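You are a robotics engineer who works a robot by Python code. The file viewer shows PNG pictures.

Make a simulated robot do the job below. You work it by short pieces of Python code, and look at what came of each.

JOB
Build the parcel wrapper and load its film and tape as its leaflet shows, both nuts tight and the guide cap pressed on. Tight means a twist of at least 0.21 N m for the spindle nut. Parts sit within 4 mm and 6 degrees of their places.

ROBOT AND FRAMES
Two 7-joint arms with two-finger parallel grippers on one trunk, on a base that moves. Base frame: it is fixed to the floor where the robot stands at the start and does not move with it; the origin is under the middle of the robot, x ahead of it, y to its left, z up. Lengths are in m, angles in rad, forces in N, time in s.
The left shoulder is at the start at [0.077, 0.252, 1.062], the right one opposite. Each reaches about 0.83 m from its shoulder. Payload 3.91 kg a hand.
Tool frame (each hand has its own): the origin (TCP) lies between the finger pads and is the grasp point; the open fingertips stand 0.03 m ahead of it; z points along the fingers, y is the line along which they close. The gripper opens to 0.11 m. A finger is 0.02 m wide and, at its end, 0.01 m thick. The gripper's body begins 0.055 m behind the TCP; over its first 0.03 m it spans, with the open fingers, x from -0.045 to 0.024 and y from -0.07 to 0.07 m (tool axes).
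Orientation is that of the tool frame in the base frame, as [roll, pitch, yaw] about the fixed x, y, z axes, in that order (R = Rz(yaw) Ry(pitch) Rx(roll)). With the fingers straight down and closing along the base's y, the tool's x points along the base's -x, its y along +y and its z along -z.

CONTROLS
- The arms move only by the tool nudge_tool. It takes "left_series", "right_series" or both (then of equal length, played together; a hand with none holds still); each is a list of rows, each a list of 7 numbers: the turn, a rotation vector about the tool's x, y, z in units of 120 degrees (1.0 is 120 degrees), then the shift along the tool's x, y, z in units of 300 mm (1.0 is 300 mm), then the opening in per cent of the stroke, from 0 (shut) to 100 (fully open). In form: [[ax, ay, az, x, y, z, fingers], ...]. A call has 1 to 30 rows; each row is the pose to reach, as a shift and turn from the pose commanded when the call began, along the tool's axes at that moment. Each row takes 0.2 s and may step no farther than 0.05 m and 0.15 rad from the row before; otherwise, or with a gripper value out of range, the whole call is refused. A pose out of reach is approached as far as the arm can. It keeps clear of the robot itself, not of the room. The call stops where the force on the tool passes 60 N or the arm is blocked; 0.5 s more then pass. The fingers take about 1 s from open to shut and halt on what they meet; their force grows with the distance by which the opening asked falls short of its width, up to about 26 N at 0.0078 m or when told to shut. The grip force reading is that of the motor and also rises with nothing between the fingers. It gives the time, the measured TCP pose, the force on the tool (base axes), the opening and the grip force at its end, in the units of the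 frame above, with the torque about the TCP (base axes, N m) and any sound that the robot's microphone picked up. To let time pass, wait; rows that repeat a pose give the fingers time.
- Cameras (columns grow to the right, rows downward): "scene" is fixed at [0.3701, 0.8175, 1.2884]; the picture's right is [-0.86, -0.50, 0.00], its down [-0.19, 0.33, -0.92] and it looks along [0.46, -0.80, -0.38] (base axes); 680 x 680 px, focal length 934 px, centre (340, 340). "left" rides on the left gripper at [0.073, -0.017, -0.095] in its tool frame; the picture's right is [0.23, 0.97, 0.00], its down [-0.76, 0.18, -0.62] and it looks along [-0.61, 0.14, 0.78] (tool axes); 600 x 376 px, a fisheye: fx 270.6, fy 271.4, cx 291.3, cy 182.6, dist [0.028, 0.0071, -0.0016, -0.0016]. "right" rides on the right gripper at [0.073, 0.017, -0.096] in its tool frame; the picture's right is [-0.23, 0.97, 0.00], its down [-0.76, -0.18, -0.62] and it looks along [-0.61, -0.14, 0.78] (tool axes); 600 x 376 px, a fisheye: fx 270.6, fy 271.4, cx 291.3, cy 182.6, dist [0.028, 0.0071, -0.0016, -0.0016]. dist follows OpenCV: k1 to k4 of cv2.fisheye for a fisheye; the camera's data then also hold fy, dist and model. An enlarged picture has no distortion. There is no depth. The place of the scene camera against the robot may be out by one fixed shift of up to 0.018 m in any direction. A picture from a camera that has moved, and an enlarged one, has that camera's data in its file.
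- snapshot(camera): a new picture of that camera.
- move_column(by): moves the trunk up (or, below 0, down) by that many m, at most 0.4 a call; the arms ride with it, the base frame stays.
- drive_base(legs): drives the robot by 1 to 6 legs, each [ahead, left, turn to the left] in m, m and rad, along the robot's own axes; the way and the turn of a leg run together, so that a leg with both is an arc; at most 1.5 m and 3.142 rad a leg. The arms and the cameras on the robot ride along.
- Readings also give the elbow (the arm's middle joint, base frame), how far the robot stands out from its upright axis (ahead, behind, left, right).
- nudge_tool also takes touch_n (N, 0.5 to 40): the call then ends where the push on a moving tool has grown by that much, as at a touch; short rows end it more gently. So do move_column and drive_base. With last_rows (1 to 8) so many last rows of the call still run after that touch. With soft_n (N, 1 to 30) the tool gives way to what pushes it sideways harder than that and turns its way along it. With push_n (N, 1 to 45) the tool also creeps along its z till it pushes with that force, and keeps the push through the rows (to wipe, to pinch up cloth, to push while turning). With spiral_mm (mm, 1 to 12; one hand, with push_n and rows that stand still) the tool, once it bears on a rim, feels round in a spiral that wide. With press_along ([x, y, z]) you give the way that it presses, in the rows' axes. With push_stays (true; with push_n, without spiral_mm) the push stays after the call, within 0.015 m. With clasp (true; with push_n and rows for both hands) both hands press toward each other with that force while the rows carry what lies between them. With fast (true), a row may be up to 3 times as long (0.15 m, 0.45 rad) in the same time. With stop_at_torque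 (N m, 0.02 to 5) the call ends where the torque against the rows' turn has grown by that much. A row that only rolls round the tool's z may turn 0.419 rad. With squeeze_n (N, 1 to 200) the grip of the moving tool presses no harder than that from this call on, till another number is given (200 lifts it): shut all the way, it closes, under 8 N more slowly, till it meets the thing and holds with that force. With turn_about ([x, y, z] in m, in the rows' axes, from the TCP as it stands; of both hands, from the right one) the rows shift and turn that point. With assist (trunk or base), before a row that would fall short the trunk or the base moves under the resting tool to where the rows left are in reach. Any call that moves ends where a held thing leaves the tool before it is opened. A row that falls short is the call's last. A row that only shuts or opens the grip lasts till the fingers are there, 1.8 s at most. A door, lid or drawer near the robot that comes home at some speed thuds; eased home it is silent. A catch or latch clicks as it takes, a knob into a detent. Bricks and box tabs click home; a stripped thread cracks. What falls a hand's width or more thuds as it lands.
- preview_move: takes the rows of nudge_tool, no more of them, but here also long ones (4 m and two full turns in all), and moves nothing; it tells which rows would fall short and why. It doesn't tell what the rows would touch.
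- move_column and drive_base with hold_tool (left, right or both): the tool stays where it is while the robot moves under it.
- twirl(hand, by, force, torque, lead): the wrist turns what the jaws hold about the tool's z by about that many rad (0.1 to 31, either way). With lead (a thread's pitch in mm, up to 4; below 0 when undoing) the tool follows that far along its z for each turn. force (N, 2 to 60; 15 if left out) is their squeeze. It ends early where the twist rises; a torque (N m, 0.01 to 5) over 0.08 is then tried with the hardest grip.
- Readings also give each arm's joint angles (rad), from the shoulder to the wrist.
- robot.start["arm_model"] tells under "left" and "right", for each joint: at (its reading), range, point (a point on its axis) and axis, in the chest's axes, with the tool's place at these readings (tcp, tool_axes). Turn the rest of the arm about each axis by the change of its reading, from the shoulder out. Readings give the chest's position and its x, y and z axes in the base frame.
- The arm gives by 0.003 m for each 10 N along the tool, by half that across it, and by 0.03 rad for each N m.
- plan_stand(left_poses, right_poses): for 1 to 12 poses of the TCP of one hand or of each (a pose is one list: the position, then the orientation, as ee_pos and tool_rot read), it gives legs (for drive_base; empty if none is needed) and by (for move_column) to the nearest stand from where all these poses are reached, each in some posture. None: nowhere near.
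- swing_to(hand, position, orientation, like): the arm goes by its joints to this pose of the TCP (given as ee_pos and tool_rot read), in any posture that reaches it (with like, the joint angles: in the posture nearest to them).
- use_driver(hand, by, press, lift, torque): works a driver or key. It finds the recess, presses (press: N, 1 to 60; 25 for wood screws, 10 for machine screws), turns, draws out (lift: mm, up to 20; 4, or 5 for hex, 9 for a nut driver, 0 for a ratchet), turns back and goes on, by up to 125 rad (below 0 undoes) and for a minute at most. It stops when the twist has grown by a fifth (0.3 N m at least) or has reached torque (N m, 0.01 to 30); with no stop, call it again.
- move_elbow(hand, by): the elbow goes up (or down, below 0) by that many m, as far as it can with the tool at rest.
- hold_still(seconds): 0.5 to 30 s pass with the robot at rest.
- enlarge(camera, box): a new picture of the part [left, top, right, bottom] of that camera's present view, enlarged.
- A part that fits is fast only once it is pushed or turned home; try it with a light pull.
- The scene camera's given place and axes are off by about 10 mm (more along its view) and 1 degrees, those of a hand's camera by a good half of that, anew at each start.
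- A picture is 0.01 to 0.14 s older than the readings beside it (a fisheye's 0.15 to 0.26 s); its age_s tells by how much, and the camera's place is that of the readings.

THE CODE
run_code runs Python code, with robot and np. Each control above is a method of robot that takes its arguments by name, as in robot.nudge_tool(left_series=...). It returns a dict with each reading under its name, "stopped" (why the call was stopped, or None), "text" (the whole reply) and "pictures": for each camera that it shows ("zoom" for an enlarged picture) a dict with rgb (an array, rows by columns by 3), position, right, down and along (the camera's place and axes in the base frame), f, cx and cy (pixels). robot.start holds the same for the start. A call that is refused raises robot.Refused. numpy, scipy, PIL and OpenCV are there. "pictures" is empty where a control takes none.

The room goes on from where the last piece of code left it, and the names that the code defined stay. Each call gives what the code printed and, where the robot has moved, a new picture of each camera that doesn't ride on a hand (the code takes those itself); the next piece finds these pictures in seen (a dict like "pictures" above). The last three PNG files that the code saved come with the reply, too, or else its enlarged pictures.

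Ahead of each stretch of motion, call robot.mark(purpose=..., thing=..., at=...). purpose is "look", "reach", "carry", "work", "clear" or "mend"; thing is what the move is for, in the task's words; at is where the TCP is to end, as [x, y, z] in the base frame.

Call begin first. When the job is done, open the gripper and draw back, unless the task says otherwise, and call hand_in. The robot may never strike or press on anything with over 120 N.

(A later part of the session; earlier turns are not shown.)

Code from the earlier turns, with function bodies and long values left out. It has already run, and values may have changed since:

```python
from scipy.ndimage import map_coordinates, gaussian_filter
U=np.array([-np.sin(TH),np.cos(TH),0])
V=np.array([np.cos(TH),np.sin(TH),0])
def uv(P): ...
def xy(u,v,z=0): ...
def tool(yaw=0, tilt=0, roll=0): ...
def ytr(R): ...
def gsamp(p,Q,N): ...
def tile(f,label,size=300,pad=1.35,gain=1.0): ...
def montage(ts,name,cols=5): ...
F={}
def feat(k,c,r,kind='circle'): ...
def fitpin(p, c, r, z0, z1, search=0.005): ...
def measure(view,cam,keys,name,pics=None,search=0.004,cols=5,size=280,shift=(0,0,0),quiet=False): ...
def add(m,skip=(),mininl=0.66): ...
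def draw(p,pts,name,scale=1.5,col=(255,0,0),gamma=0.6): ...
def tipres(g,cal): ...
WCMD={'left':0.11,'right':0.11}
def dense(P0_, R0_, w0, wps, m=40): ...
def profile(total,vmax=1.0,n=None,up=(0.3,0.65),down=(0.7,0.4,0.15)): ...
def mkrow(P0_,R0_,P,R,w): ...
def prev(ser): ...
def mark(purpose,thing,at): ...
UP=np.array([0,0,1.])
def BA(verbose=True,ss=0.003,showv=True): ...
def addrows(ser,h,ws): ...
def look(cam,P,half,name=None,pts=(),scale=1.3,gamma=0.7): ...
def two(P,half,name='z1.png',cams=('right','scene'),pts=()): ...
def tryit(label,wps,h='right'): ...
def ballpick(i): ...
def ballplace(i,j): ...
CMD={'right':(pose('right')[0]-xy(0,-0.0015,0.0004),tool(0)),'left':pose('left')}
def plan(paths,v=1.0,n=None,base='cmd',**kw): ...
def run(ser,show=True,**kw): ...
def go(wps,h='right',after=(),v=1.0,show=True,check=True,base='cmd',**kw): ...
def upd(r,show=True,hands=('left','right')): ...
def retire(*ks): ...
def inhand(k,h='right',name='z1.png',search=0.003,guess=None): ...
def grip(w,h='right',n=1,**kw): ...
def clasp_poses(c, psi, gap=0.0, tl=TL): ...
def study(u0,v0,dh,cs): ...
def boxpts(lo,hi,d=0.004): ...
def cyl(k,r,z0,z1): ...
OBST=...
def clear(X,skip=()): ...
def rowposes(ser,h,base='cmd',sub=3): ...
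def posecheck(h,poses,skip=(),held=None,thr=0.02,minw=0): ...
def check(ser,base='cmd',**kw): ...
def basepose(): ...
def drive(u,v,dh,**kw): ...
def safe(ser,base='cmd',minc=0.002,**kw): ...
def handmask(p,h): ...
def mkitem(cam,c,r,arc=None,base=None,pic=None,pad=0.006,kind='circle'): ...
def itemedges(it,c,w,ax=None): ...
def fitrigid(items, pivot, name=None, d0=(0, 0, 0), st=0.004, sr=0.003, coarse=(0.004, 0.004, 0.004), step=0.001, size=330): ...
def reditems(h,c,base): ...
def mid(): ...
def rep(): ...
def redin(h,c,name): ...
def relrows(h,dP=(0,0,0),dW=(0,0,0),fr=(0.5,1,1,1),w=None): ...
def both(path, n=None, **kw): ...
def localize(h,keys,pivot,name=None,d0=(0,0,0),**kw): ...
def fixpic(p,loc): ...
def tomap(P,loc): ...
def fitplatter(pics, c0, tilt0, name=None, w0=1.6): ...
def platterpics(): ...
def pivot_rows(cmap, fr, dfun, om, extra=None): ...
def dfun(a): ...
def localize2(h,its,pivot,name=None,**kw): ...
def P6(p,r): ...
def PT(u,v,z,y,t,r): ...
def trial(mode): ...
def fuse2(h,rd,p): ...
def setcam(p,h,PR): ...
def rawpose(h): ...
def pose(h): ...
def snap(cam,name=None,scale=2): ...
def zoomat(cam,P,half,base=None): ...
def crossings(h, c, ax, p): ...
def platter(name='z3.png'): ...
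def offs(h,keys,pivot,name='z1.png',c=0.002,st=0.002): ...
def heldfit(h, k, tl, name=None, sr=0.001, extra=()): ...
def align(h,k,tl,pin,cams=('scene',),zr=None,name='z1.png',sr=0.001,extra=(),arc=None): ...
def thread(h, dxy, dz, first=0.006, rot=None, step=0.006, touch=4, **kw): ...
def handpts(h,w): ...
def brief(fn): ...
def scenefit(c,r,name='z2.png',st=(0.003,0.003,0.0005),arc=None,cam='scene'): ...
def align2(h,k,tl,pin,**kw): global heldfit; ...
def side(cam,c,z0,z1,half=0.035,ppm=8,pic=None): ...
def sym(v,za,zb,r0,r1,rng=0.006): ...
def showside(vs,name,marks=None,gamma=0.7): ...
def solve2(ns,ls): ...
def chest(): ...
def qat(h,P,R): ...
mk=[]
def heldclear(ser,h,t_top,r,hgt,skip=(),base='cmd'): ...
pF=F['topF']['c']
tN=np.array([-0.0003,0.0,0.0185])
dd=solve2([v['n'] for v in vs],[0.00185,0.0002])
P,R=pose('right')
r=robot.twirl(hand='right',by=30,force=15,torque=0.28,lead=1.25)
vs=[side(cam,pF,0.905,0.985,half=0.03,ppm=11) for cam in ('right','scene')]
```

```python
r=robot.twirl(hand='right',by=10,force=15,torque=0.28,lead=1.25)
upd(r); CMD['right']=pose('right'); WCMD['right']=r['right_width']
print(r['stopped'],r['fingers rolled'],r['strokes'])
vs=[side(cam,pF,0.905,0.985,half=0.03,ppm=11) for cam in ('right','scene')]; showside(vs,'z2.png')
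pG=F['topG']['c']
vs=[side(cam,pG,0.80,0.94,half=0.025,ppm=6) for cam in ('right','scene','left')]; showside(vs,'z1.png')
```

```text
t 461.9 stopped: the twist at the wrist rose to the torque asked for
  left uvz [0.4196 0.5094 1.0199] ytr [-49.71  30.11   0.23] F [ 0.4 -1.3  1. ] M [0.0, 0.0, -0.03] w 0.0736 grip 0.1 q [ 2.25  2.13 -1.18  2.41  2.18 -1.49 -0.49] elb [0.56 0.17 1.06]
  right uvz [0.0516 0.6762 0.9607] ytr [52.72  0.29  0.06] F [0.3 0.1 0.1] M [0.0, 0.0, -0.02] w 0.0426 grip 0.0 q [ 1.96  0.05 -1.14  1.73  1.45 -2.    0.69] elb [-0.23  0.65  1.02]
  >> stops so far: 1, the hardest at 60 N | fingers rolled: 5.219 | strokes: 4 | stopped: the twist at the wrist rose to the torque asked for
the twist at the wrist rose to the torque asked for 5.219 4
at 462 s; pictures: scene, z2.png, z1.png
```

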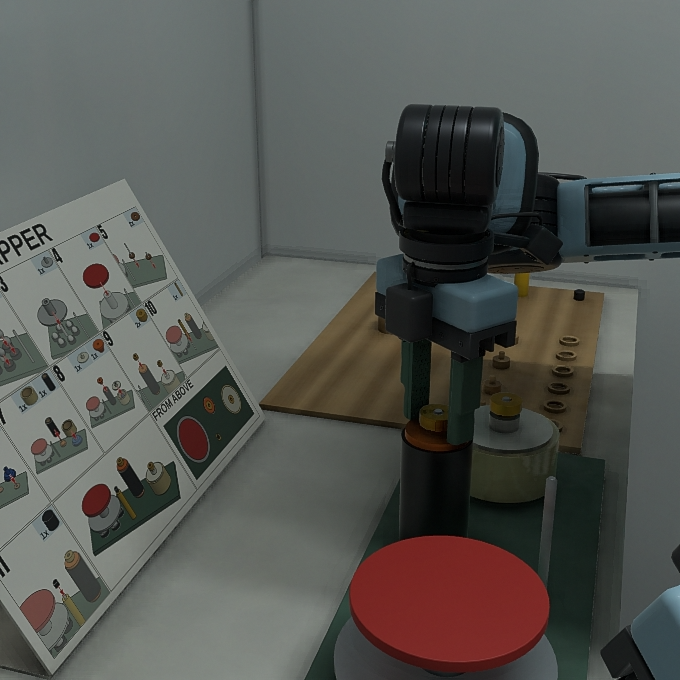

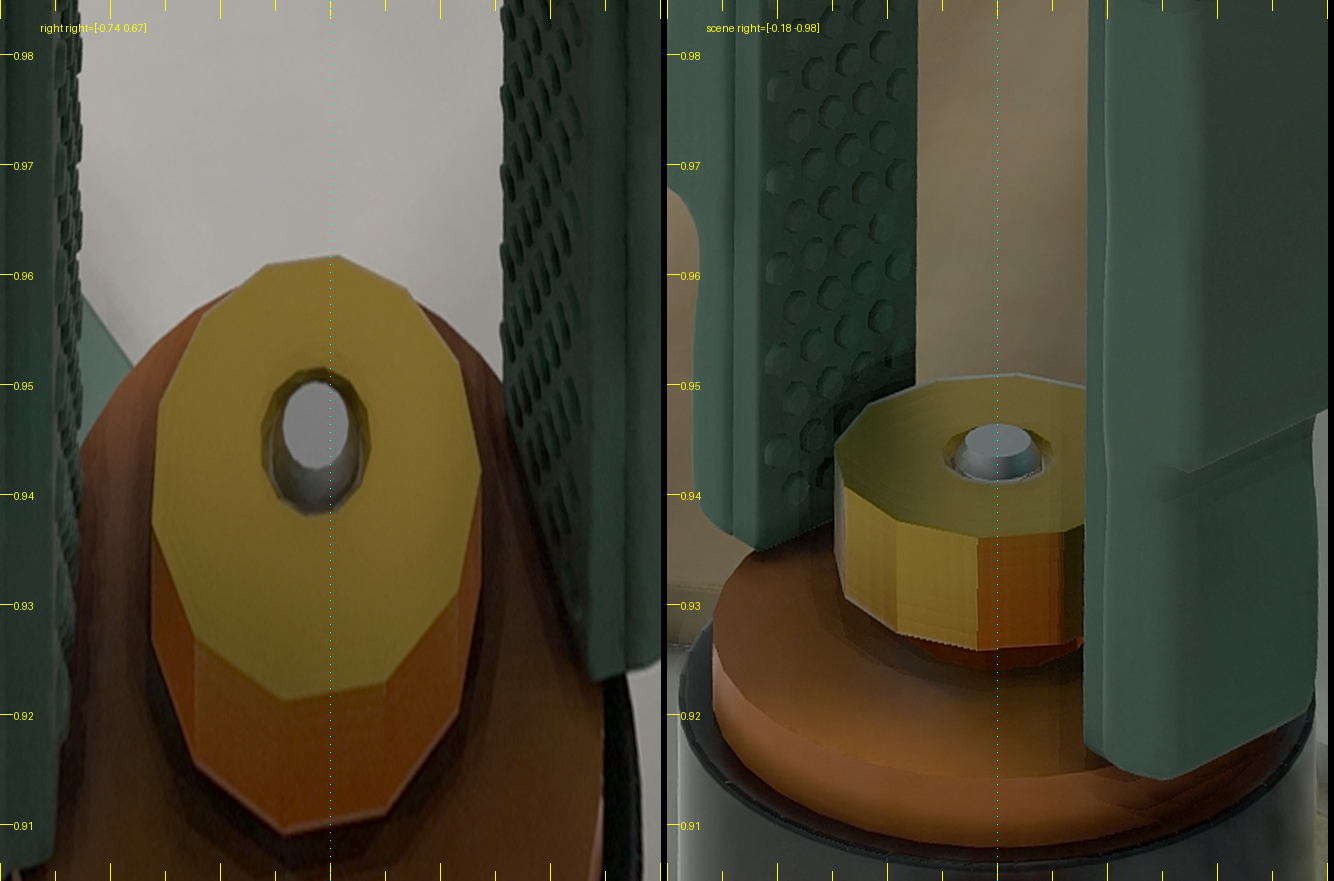

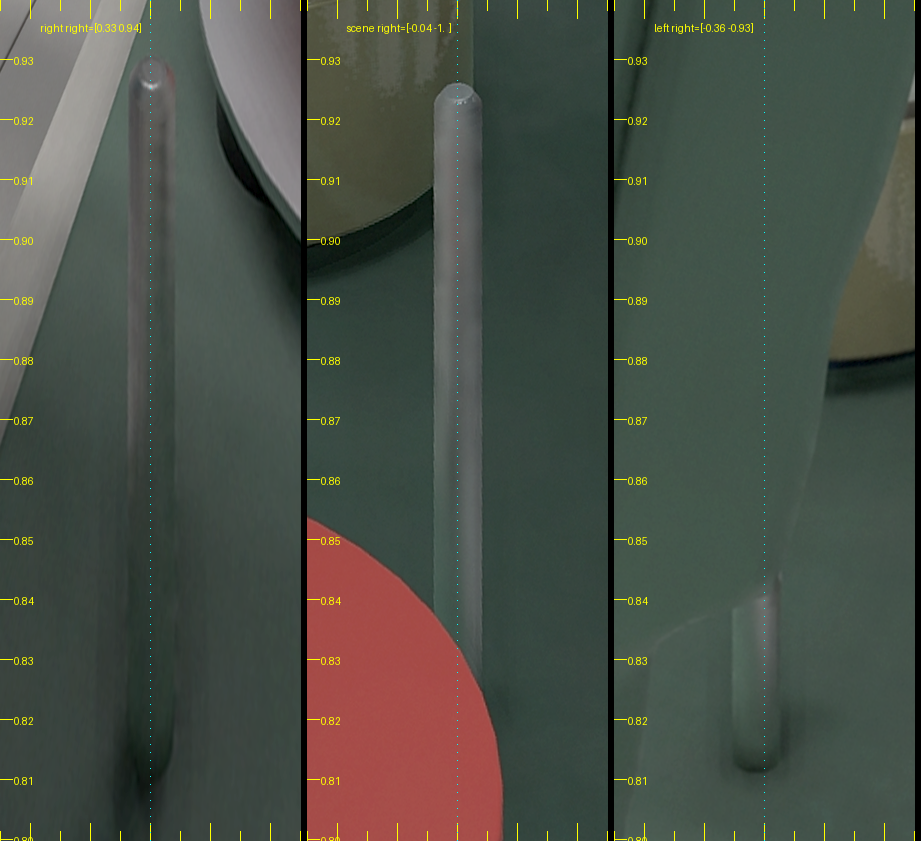

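```python
OBST['nutF']=(pF[:2].copy(),0.015,0.8128,0.945)
F['topG']['c']=np.r_[pG[:2],0.9248]; pG=F['topG']['c']
GY=np.array([0,0,0.013])
for t_ in (15,25):
    for y_ in (-30,-50):
        Ry=tool(y_,t_,0); Py=F['yel']['c']-UP*0.015-Ry@GY
        print('pick',y_,t_,qat('right',Py,Ry)[0].round(2),end=' '); posecheck('right',[(Py,Ry,0.04),(Py+UP*0.05,Ry,0.04)],skip=('yel',),thr=0.06)
    for y_ in (0,20,40):
        Ry=tool(y_,t_,0); Pq=np.r_[pG[:2],0.9128-0.015]-Ry@GY
        print('place',y_,t_,qat('right',Pq,Ry)[0].round(2),qat('right',Pq+UP*0.125,Ry)[0].round(2),end=' '); posecheck('right',[(Pq,Ry,0.04),(Pq+UP*0.125,Ry,0.04)],thr=0.04)
```

```text
pick -30 15 [ 1.9   1.65 -1.3   1.65  1.46 -1.38  0.54] right near: [('wall', 'body', 27, '0/1'), ('wall', 'finger', 55, '0/1'), ('wall', 'wrist', 59, '0/1')]
pick -50 15 [ 1.88  1.62 -1.28  1.66  1.38 -1.46  0.93] right near: [('wall', 'body', 41, '0/1')]
place 0 15 [ 1.95 -0.1  -1.38  2.01  1.25 -1.96  2.01] [ 2.28 -0.11 -1.21  1.9   1.59 -1.96  2.  ] right near: [('pinG', 'finger', 16, '0/1'), ('pinG', 'body', 26, '0/1'), ('red', 'finger', 29, '0/1')]
place 20 15 [ 1.86 -0.07 -1.32  2.06  1.18 -1.96  1.63] [ 2.21 -0.09 -1.15  1.95  1.53 -1.96  1.66] right near: [('pinG', 'finger', 16, '0/1'), ('pinG', 'body', 26, '0/1'), ('red', 'finger', 34, '0/1')]
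place 40 15 [ 1.81 -0.03 -1.27  2.09  1.16 -1.92  1.25] [ 2.12 -0.08 -1.09  1.98  1.5  -1.96  1.29] right near: [('pinG', 'finger', 16, '0/1'), ('pinG', 'body', 26, '0/1'), ('nutF', 'body', 31, '0/1'), ('coneU', 'body', 32, '0/1'), ('film', 'body', 36, '0/1'), ('film', 'finger', 40, '0/1')]
pick -30 25 [ 1.93  1.74 -1.39  1.79  1.35 -1.2   0.63] right near: [('wall', 'body', 33, '0/1'), ('wall', 'finger', 56, '0/1')]
pick -50 25 [ 1.9   1.68 -1.34  1.81  1.22 -1.34  1.05] right near: [('wall', 'body', 48, '0/1'), ('wall', 'finger', 59, '0/1')]
place 0 25 [ 2.03 -0.13 -1.47  2.07  1.16 -1.96  2.1 ] [ 2.35 -0.13 -1.27  1.98  1.5  -1.96  2.06] right near: [('pinG', 'finger', 16, '0/1'), ('pinG', 'body', 27, '0/1'), ('red', 'finger', 30, '0/1')]
place 20 25 [ 1.88 -0.06 -1.39  2.16  1.02 -1.96  1.69] [ 2.22 -0.09 -1.18  2.07  1.39 -1.96  1.71] right near: [('pinG', 'finger', 16, '0/1'), ('pinG', 'body', 27, '0/1'), ('red', 'finger', 32, '0/1')]
place 40 25 [ 1.77  0.   -1.3   2.22  0.97 -1.9   1.26] [ 2.08 -0.06 -1.07  2.12  1.33 -1.96  1.32] right near: [('pinG', 'finger', 16, '0/1'), ('pinG', 'body', 27, '0/1'), ('coneU', 'body', 38, '0/1'), ('red', 'finger', 39, '0/1'), ('nutF', 'body', 39, '0/1')]
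at 462 s; pictures: none, as the robot has not moved
```

```python
Ry=tool(-40,20,0); Py=F['yel']['c']-UP*0.015-Ry@GY
Pc,Rcm=CMD['right']
wr=[(Pc+UP*0.035,None,None,0.02),(xy(-0.25,0.70,1.0),tool(10,10,0),None,0.12),(Py+UP*0.075+U*0.04,Ry,None,0.04),(Py+UP*0.045,Ry,0.04,0)]
ser=addrows(plan({'right':wr},v=0.9),'right',[None,None]); print(len(ser['right_series']))
safe(ser,skip=('nutF','coneU','film'),thr=0.03)
mark('reach','yellow roller',Py)
run(ser)
d=offs('right',['yel'],F['yel']['c'],'z1.png'); print(uv(d)*1000)
vs=[side(cam,F['yel']['c'],0.79,0.94,half=0.035,ppm=6) for cam in ('right','scene')]; showside(vs,'z2.png')
cap0=xy(-0.635,0.600,0.821)
vs2=[side(cam,cap0,0.795,0.835,half=0.02,ppm=14) for cam in ('right','scene')]; showside(vs2,'z3.png')
```

```text
22
right near: [('yel', 'finger', 15, '60/66'), ('pinF', 'finger', 16, '0/66')]
t 466.4 stopped: None
  right uvz [-0.6301  0.6804  0.9487] ytr [-39.72  20.16   0.01] F [-0.  -0.8 -0.3] M [0.01, -0.03, -0.05] w 0.0403 grip 0.1 q [ 2.03  1.66 -1.31  1.72  1.36 -1.48  0.74] elb [-0.58  0.33  1.08]
  >> stops so far: 1, the hardest at 60 N
   err mm [-1.7 -0.8 -0.3]
shift uvz mm [-1.04 -0.07  1.15] turn mrad [-0. -0.  0.] sd [0.3 0.2 0.4 1.5 1.5 1.5] inl ['157/160']
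[-1.0354 -0.0688  1.1477]
at 466 s; pictures: scene, z1.png, z2.png, z3.png
```

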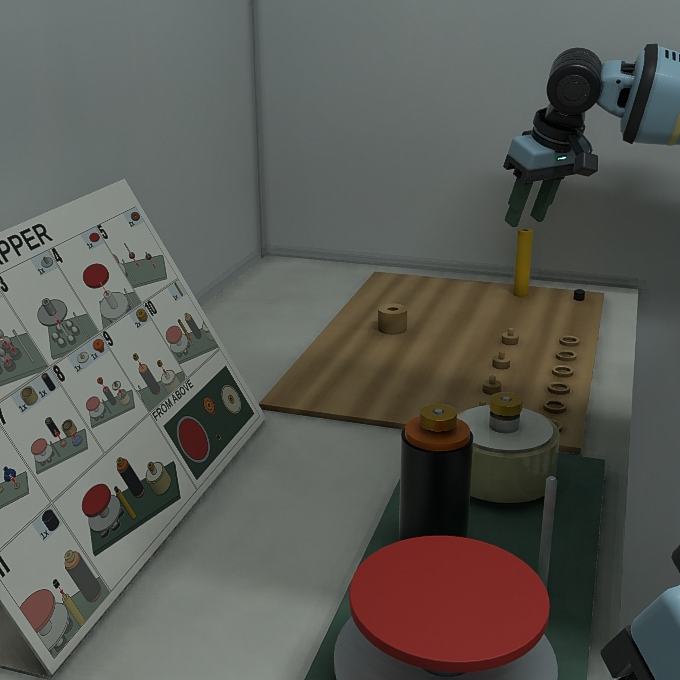

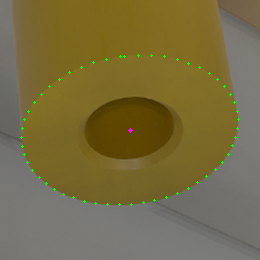

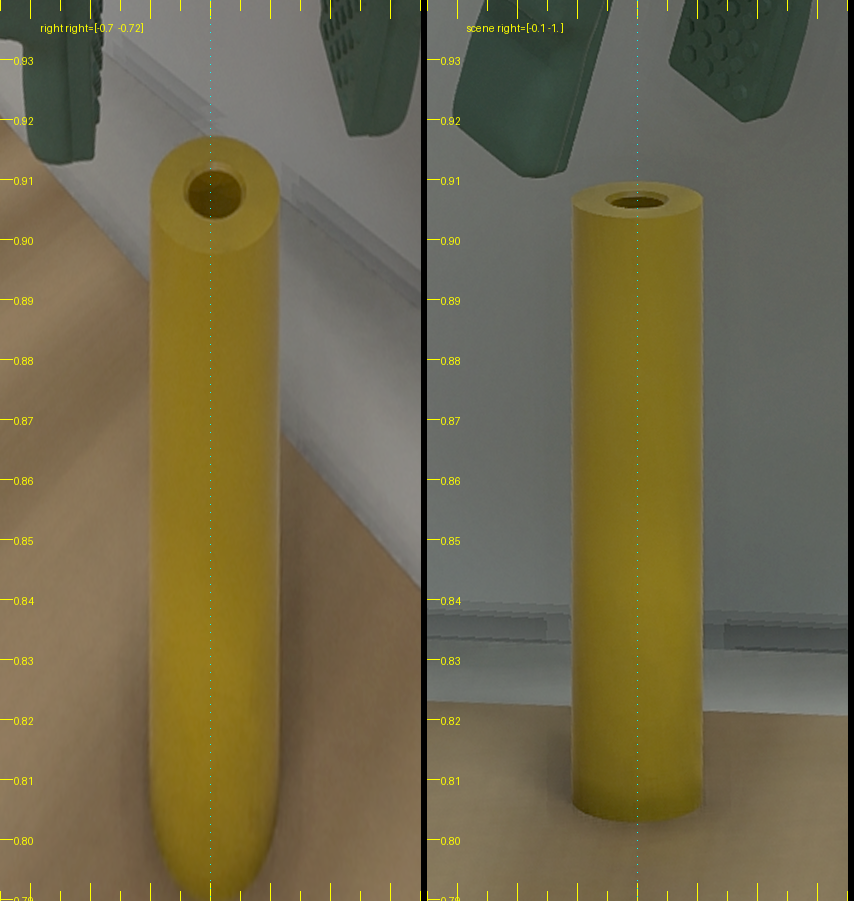

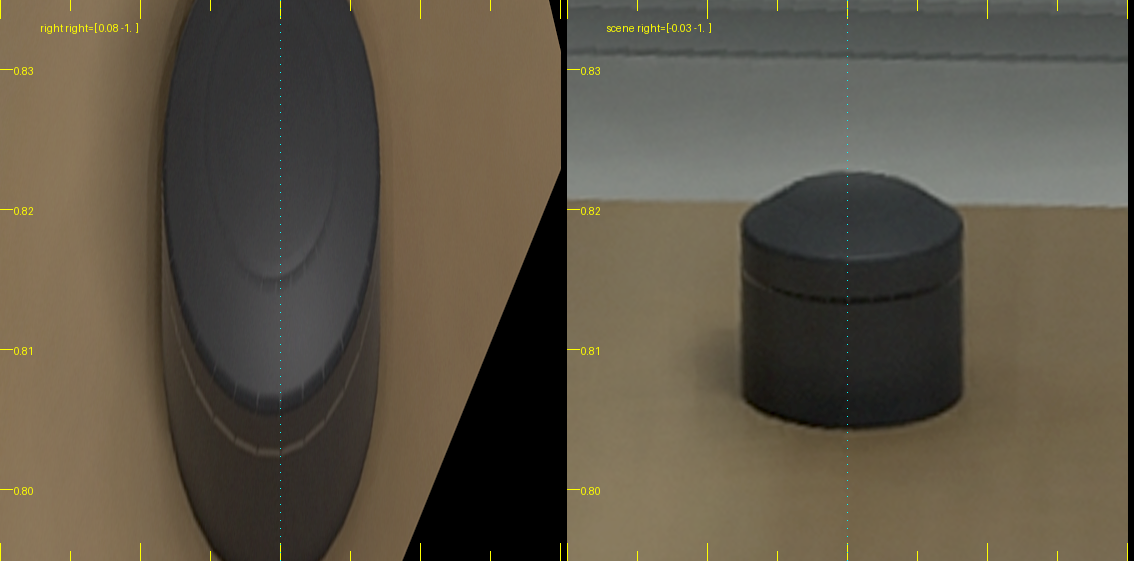

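```python
dd=d.copy(); dd[2]=0
r=go([(Py+dd,Ry,0.036,0)],v=0.5,base='meas',touch_n=3)
assert r['stopped'] is None
grip(0.0175)
P,R=pose('right')
tl0=R.T@(F['yel']['c']+d-P); print(tl0*1000)
c,tY,rot=heldfit('right','yel',tl0,'z1.png'); print(uv(c),rot)
vs=[side(cam,F['yel']['c'],0.79,0.94,half=0.035,ppm=6) for cam in ('right','scene')]; showside(vs,'z2.png')
```

```text
t 468.8 stopped: None
  right uvz [-0.6284  0.6814  0.9041] ytr [-40.1   20.06   0.07] F [-0.8  0.2  0. ] M [0.0, -0.02, 0.03] w 0.0369 grip 0.0 q [ 2.04  1.67 -1.44  1.73  1.34 -1.36  0.78] elb [-0.58  0.32  1.07]
  >> stops so far: 1, the hardest at 60 N
   err mm [-0.8 -0.4 -0. ]
t 469.5 stopped: None
  right uvz [-0.6284  0.6814  0.9041] ytr [-40.21  19.71  -0.23] F [-0.1 -0.  -0.7] M [-0.01, 0.0, -0.01] w 0.0218 grip 12.3 q [ 2.04  1.67 -1.44  1.73  1.35 -1.36  0.78] elb [-0.58  0.33  1.07]
  >> stops so far: 1, the hardest at 60 N
   err mm [-0.9 -0.4 -0. ]
[-5.8125 -0.9011 -1.8801]
shift uvz mm [ 0.88  0.21 -0.17] turn mrad [-0.  0. -0.] sd [0.8 0.6 0.5 1.  1.  1. ] inl ['60/60']
yel in tool mm [-5.37 -0.09 -1.85]
[-0.6314  0.6847  0.9077] [ 0.  0. -0.]
at 470 s; pictures: scene, z1.png, z2.png
```

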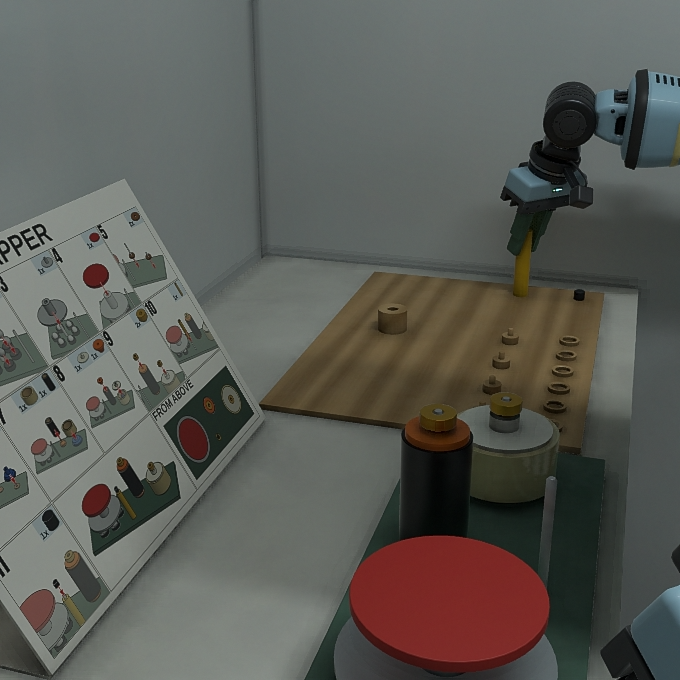

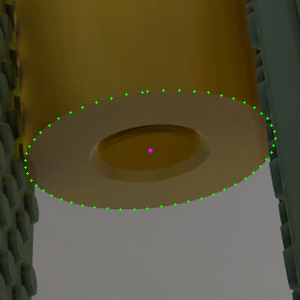

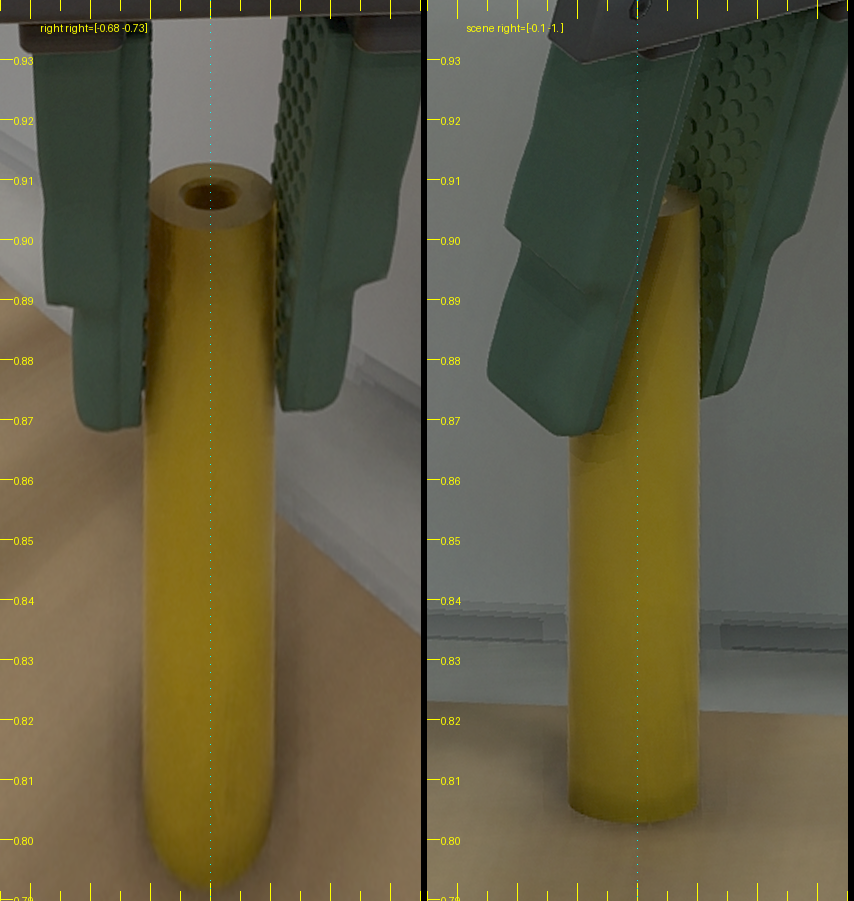

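```python
tY=np.array([-0.0055,-0.0001,-0.0022])
Pc,Rcm=CMD['right']
Rp=tool(25,19.9,0)
Pp=np.r_[pG[:2],0.9248+0.010+0.1]-Rp@tY
wps=[(Pc+UP*0.05,None,None,0.03),(xy(-0.25,0.665,1.04),tool(-5,19.9,0),None,0.12),(Pp+UP*0.012-U*0.06+V*0.008,Rp,None,0.04),(Pp,Rp,None,0)]
ser=addrows(plan({'right':wps},v=0.9),'right',[None,None,None]); print(len(ser['right_series']))
safe(ser,skip=('yel',),thr=0.03)
heldclear(ser,'right',tY,0.011,0.1,skip=('yel',))
mark('carry','yellow roller',Pp-UP*0.122)
run(ser)
del OBST['yel']
P,R=pose('right'); print(uv(P+R@tY))
vs=[side(cam,pG,0.87,1.05,half=0.025,ppm=6) for cam in ('right','scene','left')]
mk=[]
for v in vs:
    sp=sym(v,0.88,0.905,0.0036,0.0043); s1=sym(v,0.94,0.955,0.0104,0.0116); s2=sym(v,0.975,0.99,0.0104,0.0116)
    print(v['cam'],uv(v['n']),sp*1000,s1*1000,s2*1000); mk.append([(sp,0.88,0.905,0.004),(s1,0.94,0.955,0.011),(s2,0.975,0.99,0.011)])
showside(vs,'z2.png',mk)
```

```text
24
right near: []
Traceback (most recent call last):
  File "code156", line 7, in <module>
    safe(ser,skip=('yel',),thr=0.03)
    ~~~~^^^^^^^^^^^^^^^^^^^^^^^^^^^^
  File "code58", line 8, in safe
    if 'every row is in reach' not in r['text']: raise RuntimeError(r['text'])
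                                                 ^^^^^^^^^^^^^^^^^^^^^^^^^^^^^
RuntimeError: right hand would fall short: row 17, 18, 19, 20, 21, 22, 23, 24 (row 17: the arm would meet the robot's body; short by 0.024 m and 0.035 rad; the last pose is in reach with the trunk moved by 0.05 m; with assist the robot looks for a place from which the rows are in reach)
at 470 s; pictures: scene
```

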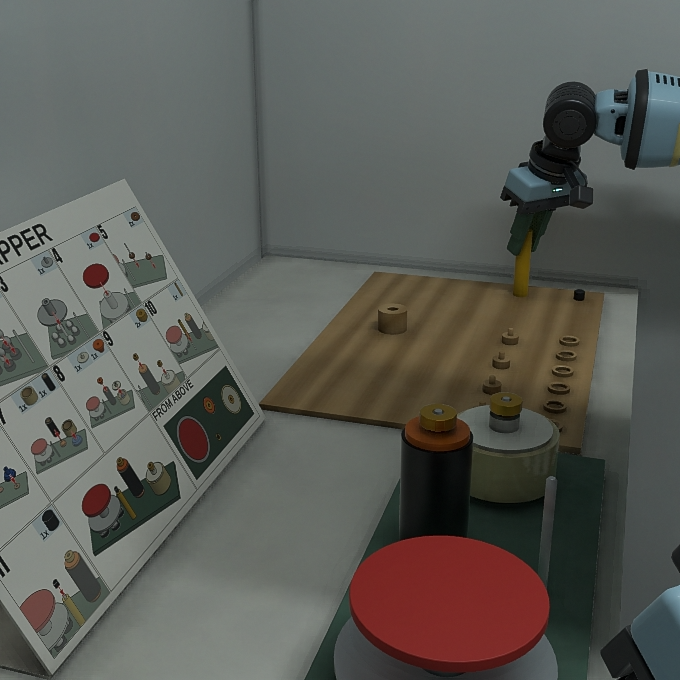

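```python
def mkser(y_,extra=False,v=0.9):
    Rp=tool(y_,19.9,0)
    Pp=np.r_[pG[:2],0.9248+0.010+0.1]-Rp@tY
    wps=[(Pc+UP*0.05,None,None,0.03),(xy(-0.25,0.665,1.04),tool((y_-40)/2,19.9,0),None,0.12),(Pp+UP*0.008-U*0.06+V*0.008,Rp,None,0.04),(Pp,Rp,None,0)]
    if extra: wps+=[(Pp-UP*0.122,Rp,None,0)]
    return plan({'right':wps},v=v),Pp,Rp
for y_ in (40,55,70,85,100,120):
    s,Pp,Rp=mkser(y_,True,1.0)
    t=robot.preview_move(**s)['text'] if len(s['right_series'])<=30 else 'long'
    print(y_,len(s['right_series']),t[:200]); posecheck('right',[(Pp-UP*0.122,Rp,0.036)],thr=0.04)
```

```text
40 22 right hand would fall short: row 17 (row 17: the arm would meet the robot's body; short by 0.042 m and 0.035 rad; another posture of the arm reaches the last pose; with assist the robot looks for a pl
right near: [('pinG', 'finger', 14, '0/0'), ('pinG', 'body', 25, '0/0'), ('coneU', 'body', 34, '0/0'), ('nutF', 'body', 35, '0/0'), ('film', 'body', 37, '0/0')]
55 22 every row is in reach
right near: [('pinG', 'finger', 14, '0/0'), ('nutF', 'body', 25, '0/0'), ('pinG', 'body', 25, '0/0'), ('coneU', 'body', 27, '0/0'), ('film', 'body', 31, '0/0'), ('pinF', 'body', 35, '0/0')]
70 23 every row is in reach
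right near: [('pinG', 'finger', 14, '0/0'), ('coneU', 'body', 20, '0/0'), ('nutF', 'body', 22, '0/0'), ('film', 'body', 23, '0/0'), ('pinG', 'body', 25, '0/0'), ('pinF', 'body', 33, '0/0')]
85 24 every row is in reach
right near: [('coneU', 'body', 11, '0/0'), ('pinG', 'finger', 14, '0/0'), ('nutF', 'body', 15, '0/0'), ('film', 'body', 16, '0/0'), ('pinG', 'body', 25, '0/0'), ('pinF', 'body', 26, '0/0'), ('film', 'finger', 37, '0/0'), ('coneU', 'finger', 40, '0/0')]
100 25 every row is in reach
right near: [('coneU', 'body', 10, '0/0'), ('nutF', 'body', 10, '0/0'), ('pinG', 'finger', 14, '0/0'), ('film', 'body', 16, '0/0'), ('pinF', 'body', 19, '0/0'), ('pinG', 'body', 25, '0/0'), ('film', 'finger', 35, '0/0'), ('red', 'finger', 37, '0/0'), ('coneU', 'finger', 37, '0/0')]
120 28 every row is in reach
right near: [('pinG', 'finger', 14, '0/0'), ('coneU', 'body', 23, '0/0'), ('film', 'body', 23, '0/0'), ('pinG', 'body', 25, '0/0'), ('nutF', 'body', 26, '0/0'), ('red', 'finger', 32, '0/0'), ('pinF', 'body', 37, '0/0'), ('coneU', 'finger', 39, '0/0'), ('film', 'finger', 39, '0/0')]
at 470 s; pictures: scene
```

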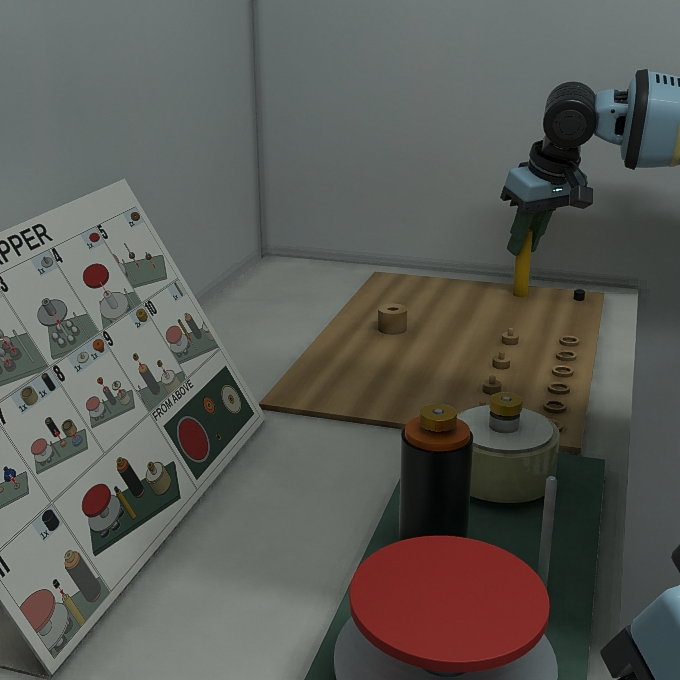

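```python
s,Pp,Rp=mkser(62)
ser=addrows(s,'right',[None,None,None]); print(len(ser['right_series']))
safe(ser,skip=('yel',),thr=0.03)
heldclear(ser,'right',tY,0.011,0.1,skip=('yel',))
mark('carry','yellow roller',Pp-UP*0.122)
run(ser)
del OBST['yel']
P,R=pose('right'); print(uv(P+R@tY))
vs=[side(cam,pG,0.87,1.05,half=0.025,ppm=6) for cam in ('right','scene','left')]
mk=[]
for v in vs:
    sp=sym(v,0.88,0.905,0.0036,0.0043); s1=sym(v,0.94,0.955,0.0104,0.0116); s2=sym(v,0.975,0.99,0.0104,0.0116)
    print(v['cam'],uv(v['n']),sp*1000,s1*1000,s2*1000); mk.append([(sp,0.88,0.905,0.004),(s1,0.94,0.955,0.011),(s2,0.975,0.99,0.011)])
showside(vs,'z2.png',mk)
```

```text
25
right near: []
held near: [('pinG', 10, (66, -15, 10))]
t 474.6 stopped: None
  right uvz [0.0911 0.5815 1.031 ] ytr [61.98 20.1  -0.2 ] F [-0.4 -0.1 -1.2] M [0.01, -0.02, 0.0] w 0.0214 grip 12.6 q [ 2.36  0.13 -1.3   2.06  1.65 -1.5   0.9 ] elb [-0.25  0.65  1.15]
  >> stops so far: 1, the hardest at 60 N
   err mm [0.1 1.5 0.1]
[0.095  0.5836 1.0349]
right [-0.5637  0.826   0.    ] -1.1666666666666667 0.8333333333333334 1.1666666666666667
scene [-0.0437 -0.999   0.    ] 0.0 -2.1666666666666665 -2.0
left [-0.3647 -0.9311  0.    ] 5.833333333333334 -5.5 -5.833333333333334
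at 475 s; pictures: scene, z2.png
```

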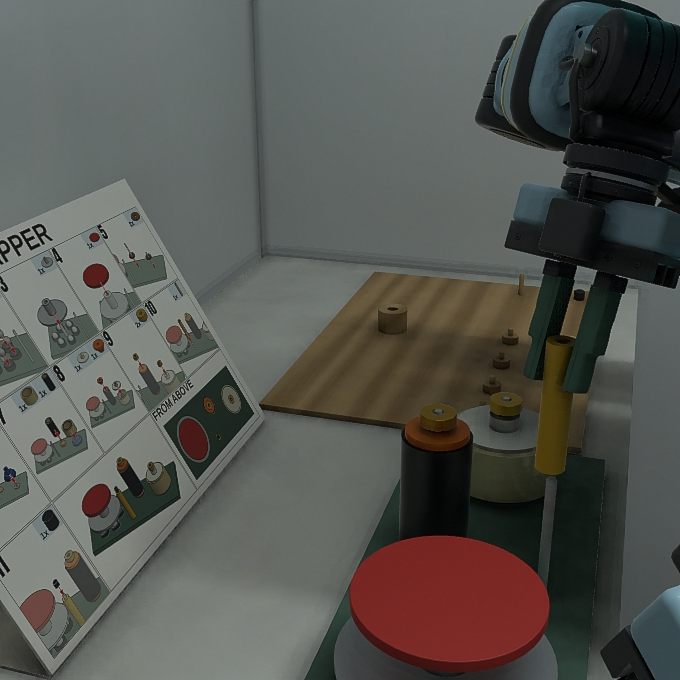

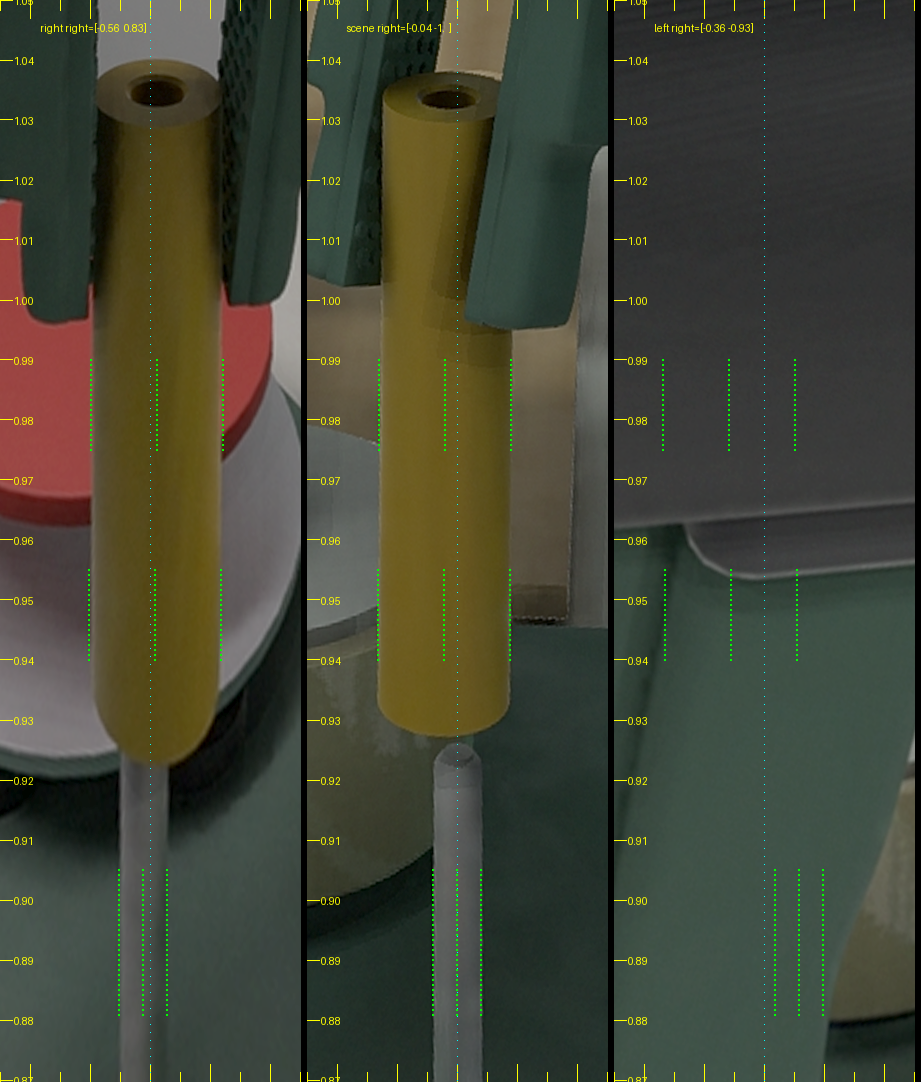

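```python
def edges(v,za,zb,c0,r,w=0.0012):
    """mean sub-pixel positions of the two silhouette edges"""
    rows=(v['z']>=za)&(v['z']<=zb); im=v['im'].astype(float)[rows].mean(0)
    g=np.sqrt((gaussian_filter(im,(v['ppm']*0.12,0),order=(1,0))**2).sum(1)); out=[]
    for e in (c0-r,c0+r):
        m=np.abs(v['s']-e)<w; gg=g[m]; i=gg.argmax(); lo,hi=max(i-3,0),i+4
        out.append((v['s'][m][lo:hi]*gg[lo:hi]**2).sum()/(gg[lo:hi]**2).sum())
    return np.array(out)
res={}
for cam,c0,p0,zs in (('right',0.001,-0.0011,(0.945,0.955,0.965,0.975,0.985,0.992)),('scene',-0.002,0.0,(0.938,0.948,0.958,0.968,0.978,0.988))):
    v=side(cam,pG,0.86,1.04,half=0.02,ppm=12)
    E=np.array([edges(v,z-0.004,z+0.004,c0,0.0108) for z in zs])
    Ep=np.array([edges(v,z-0.004,z+0.004,p0,0.004) for z in (0.87,0.885,0.9,0.912)])
    print(cam,(E.mean(1)*1000).round(2),(np.diff(E).ravel()*1000).round(1),'pin',(Ep.mean(1)*1000).round(2),(np.diff(Ep).ravel()*1000).round(1))
    k=np.polyfit(np.array(zs)-0.934,E.mean(1),1); print('  slope deg',np.degrees(k[0]).round(2),'bottom',(k[1]*1000).round(2)); res[cam]=(v['n'],k,Ep.mean())
print(ytr(pose('right')[1]))
```

```text
right [0.74 0.88 0.62 1.12 1.12 1.15] [21.4 21.6 21.1 21.3 21.4 21.5] pin [-1.2  -1.1  -1.16 -1.12] [7.8 7.8 7.8 7.9]
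  slope deg 0.56 bottom 0.59
scene [-2.26 -2.17 -2.09 -2.16 -2.05 -1.91] [22.1 22.1 21.3 21.8 21.8 22. ] pin [0.06 0.08 0.08 0.08] [8.1 8.1 8.1 8. ]
  slope deg 0.34 bottom -2.28
[61.9754 20.0977 -0.2022]
at 475 s; pictures: 1145_zoom.png, 1147_zoom.png
```

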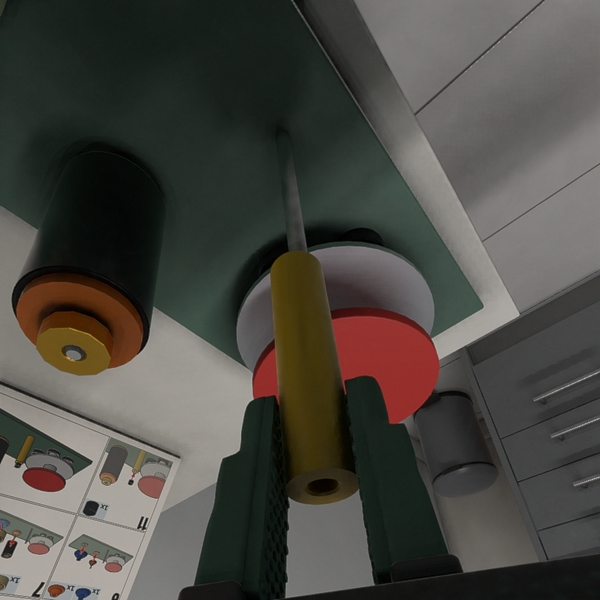

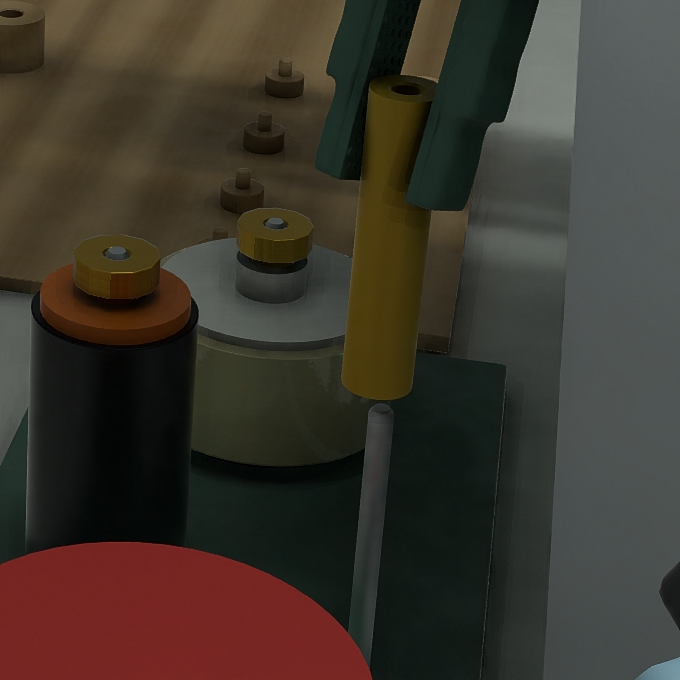

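```python
lean=solve2([res[c][0] for c in res],[res[c][1][0] for c in res]); off=solve2([res[c][0] for c in res],[res[c][1][1]-res[c][2] for c in res])
print(np.degrees(uv(lean)),uv(off)*1000)
lean*=0.85
r=thread('right',-off-lean*0.097,-0.124,first=0.006,step=0.006,touch=6,rot=np.cross(UP,-lean))
P,R=pose('right'); print(uv(P+R@tY))
vs=[side(cam,pG,0.80,0.96,half=0.025,ppm=6) for cam in ('right','scene')]; showside(vs,'z2.png')
```

```text
[-1.4042 -0.2803  0.    ] [0.347  2.3417 0.    ]
t 480.7 stopped: stopped in row 23 (right hand): the force on the tool changed by as much as was asked; the commanded pose now lies on the row's line, as far along as the tool got
  right uvz [0.0924 0.5782 0.9107] ytr [62.08 19.11  0.5 ] F [0.5 3.4 1.3] M [0.0, 0.01, -0.02] w 0.0214 grip 12.5 q [ 2.18  0.12 -1.56  2.15  1.35 -1.37  0.99] elb [-0.25  0.66  1.09]
  >> stops so far: 1, the hardest at 60 N | stopped in row 23 (right hand): the force on the tool changed by as much as was asked; the commanded pose now lies on the row's line, as far along as the tool got
[0.0963 0.5804 0.9145]
at 481 s; pictures: scene, z2.png
```

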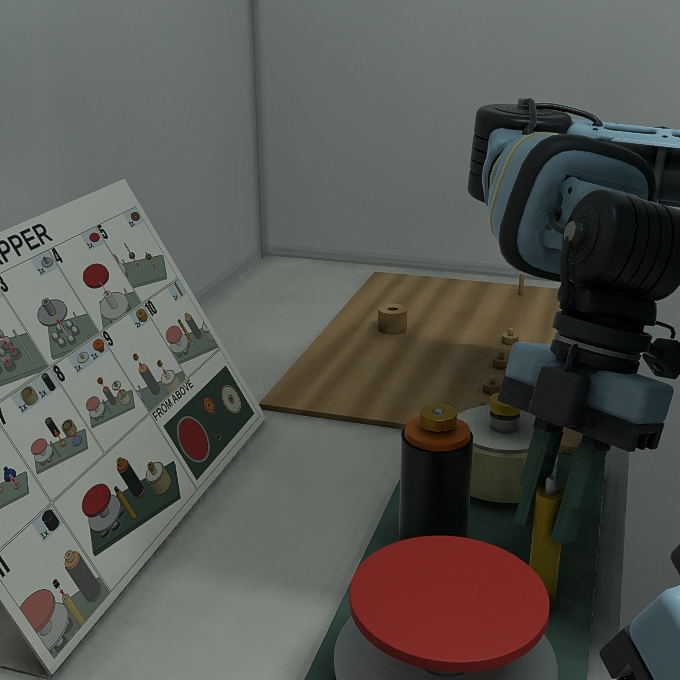

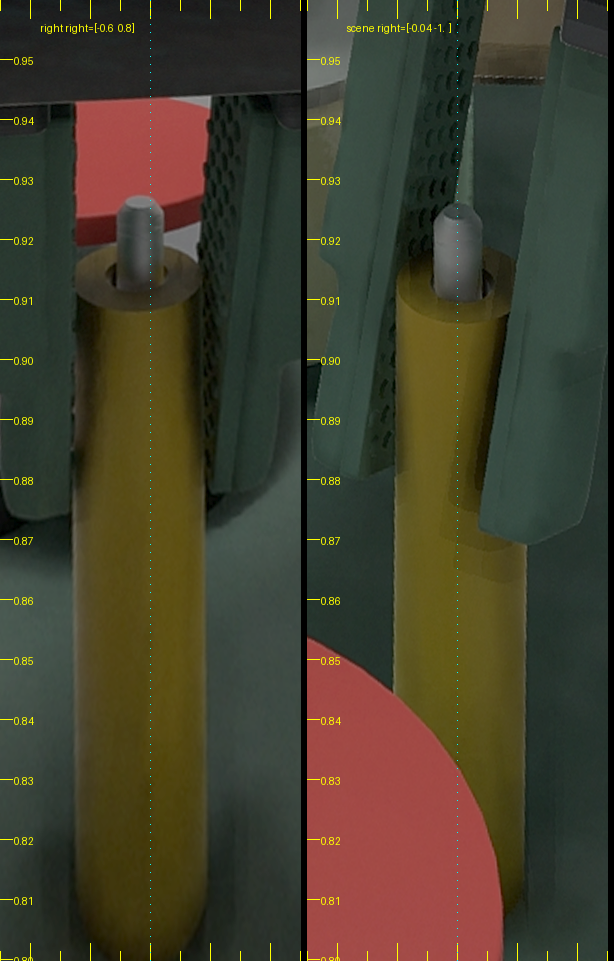

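```python
OBST['yel']=(pG[:2].copy(),0.011,0.8128,0.913)
OBST['peg']=(F['yel']['c'][:2].copy(),0.005,0.8068,0.845)
feat('cap',xy(-0.6355,0.5997,0.819),0.0078)
Rk=tool(-70,0,0); GK=np.array([0,0,0.0205]); Pk=F['cap']['c']-Rk@GK
posecheck('right',[(Pk,Rk,0.032)],skip=('cap',),thr=0.05)
P,R=pose('right')
mark('clear','yellow roller',P)
grip(0.034)
Pc,Rcm=CMD['right']
wr=[(Pc+UP*0.07,None,None,0.025),(xy(-0.25,0.655,0.98),tool(0,8,0),None,0.12),(Pk+UP*0.07+U*0.04,Rk,None,0.04),(Pk+UP*0.025,Rk,0.034,0)]
ser=addrows(plan({'right':wr},v=0.95),'right',[None,None]); print(len(ser['right_series']))
safe(ser,skip=('yel',),thr=0.035)
mark('reach','guide cap',Pk)
run(ser)
vs=[side(cam,F['cap']['c'],0.795,0.845,half=0.028,ppm=11) for cam in ('right','scene')]; showside(vs,'z2.png')
d=offs('right',['cap'],F['cap']['c'],'z1.png'); print(uv(d)*1000)
```

```text
right near: [('floor', 'finger', 3, '0/0'), ('wall', 'wrist', 29, '0/0'), ('wall', 'body', 30, '0/0'), ('peg', 'body', 36, '0/0'), ('peg', 'finger', 46, '0/0'), ('wall', 'flange', 49, '0/0')]
t 481.2 stopped: None
  right uvz [0.092  0.577  0.9101] ytr [61.92 18.7   0.04] F [-0.2 -0.5 -0.2] M [0.0, -0.02, 0.0] w 0.0343 grip 0.0 q [ 2.18  0.12 -1.56  2.15  1.36 -1.37  0.98] elb [-0.25  0.66  1.09]
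  >> stops so far: 1, the hardest at 60 N
   err mm [-0.4 -1.2 -0.6]
25
right near: [('pinG', 'finger', 11, '0/75'), ('cap', 'finger', 17, '69/75'), ('pinG', 'body', 27, '0/75'), ('nutF', 'body', 27, '0/75'), ('coneU', 'body', 28, '0/75'), ('floor', 'finger', 28, '69/75'), ('wall', 'wrist', 29, '69/75'), ('wall', 'body', 30, '69/75'), ('film', 'body', 31, '0/75')]
t 486.3 stopped: None
  right uvz [-0.636   0.6005  0.866 ] ytr [-69.89   0.03   0.33] F [ 0.7 -0.3  0.4] M [-0.02, 0.03, 0.0] w 0.0343 grip 0.0 q [ 2.03  1.74 -1.54  1.64  1.58 -1.52  1.12] elb [-0.58  0.3   1.07]
  >> stops so far: 1, the hardest at 60 N
   err mm [-0.5  0.8  1.5]
shift uvz mm [-0.26 -0.34  0.53] turn mrad [0.1 0.3 0. ] sd [0.2 0.4 0.8 1.7 1.6 1.5] inl ['132/160']
[-0.2632 -0.3419  0.5348]
at 486 s; pictures: scene, z2.png, z1.png
```

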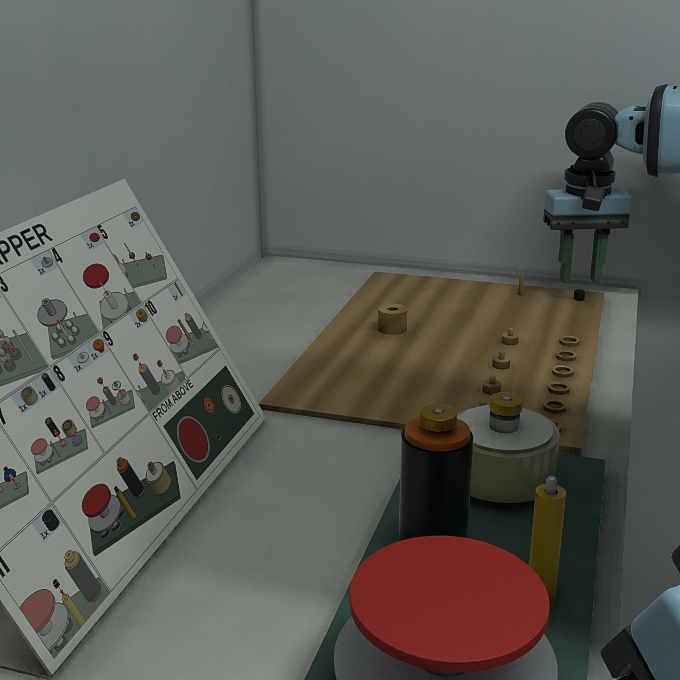

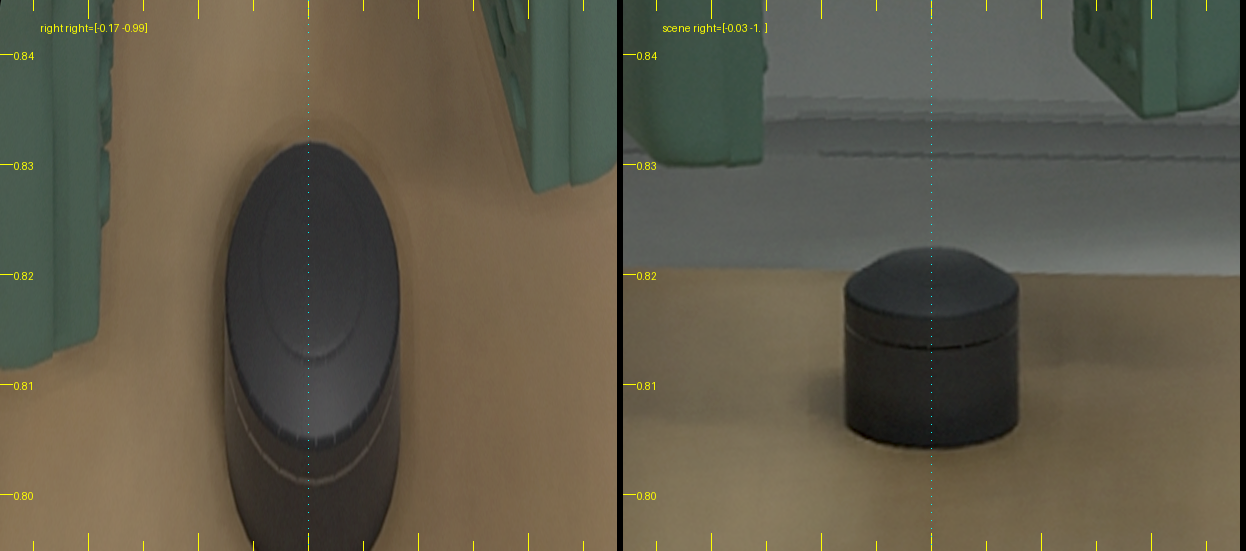

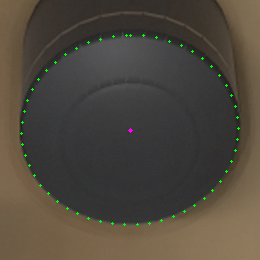

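```python
dd=d.copy(); dd[2]=0.0003
r=go([(Pk+dd,Rk,0.032,0)],v=0.5,base='meas',touch_n=3)
assert r['stopped'] is None
grip(0.006)
P,R=pose('right')
tl0=R.T@(F['cap']['c']+d-P); print(tl0*1000)
c,tK,rot=heldfit('right','cap',tl0,'z1.png'); print(uv(c),rot)
vs=[side(cam,P,0.795,0.845,half=0.028,ppm=11) for cam in ('right','scene')]; showside(vs,'z2.png')
```

```text
t 487.8 stopped: None
  right uvz [-0.6355  0.599   0.8416] ytr [-69.94   0.13   0.29] F [ 0.1 -0.1 -0.3] M [0.0, 0.01, 0.01] w 0.0325 grip 0.1 q [ 2.    1.74 -1.58  1.64  1.58 -1.44  1.12] elb [-0.58  0.3   1.07]
  >> stops so far: 1, the hardest at 60 N
   err mm [-0.3  0.3  3.3]
t 488.4 stopped: None
  right uvz [-0.6352  0.5987  0.8414] ytr [-69.89   0.11  -0.14] F [0.1 0.  0.1] M [0.04, -0.01, 0.01] w 0.0149 grip 20.9 q [ 2.    1.75 -1.58  1.64  1.58 -1.43  1.12] elb [-0.57  0.3   1.07]
  >> stops so far: 1, the hardest at 60 N
   err mm [-0.  -0.   3.2]
[-0.6857  0.3989 21.8809]
shift uvz mm [-1.35 -0.23 -0.71] turn mrad [0. 0. 0.] sd [0.4 0.8 1.1 1.  1.  1. ] inl ['39/39']
cap in tool mm [-1.88 -0.28 22.6 ]
[-0.6371  0.5991  0.8188] [0. 0. 0.]
at 488 s; pictures: scene, z1.png, z2.png
```

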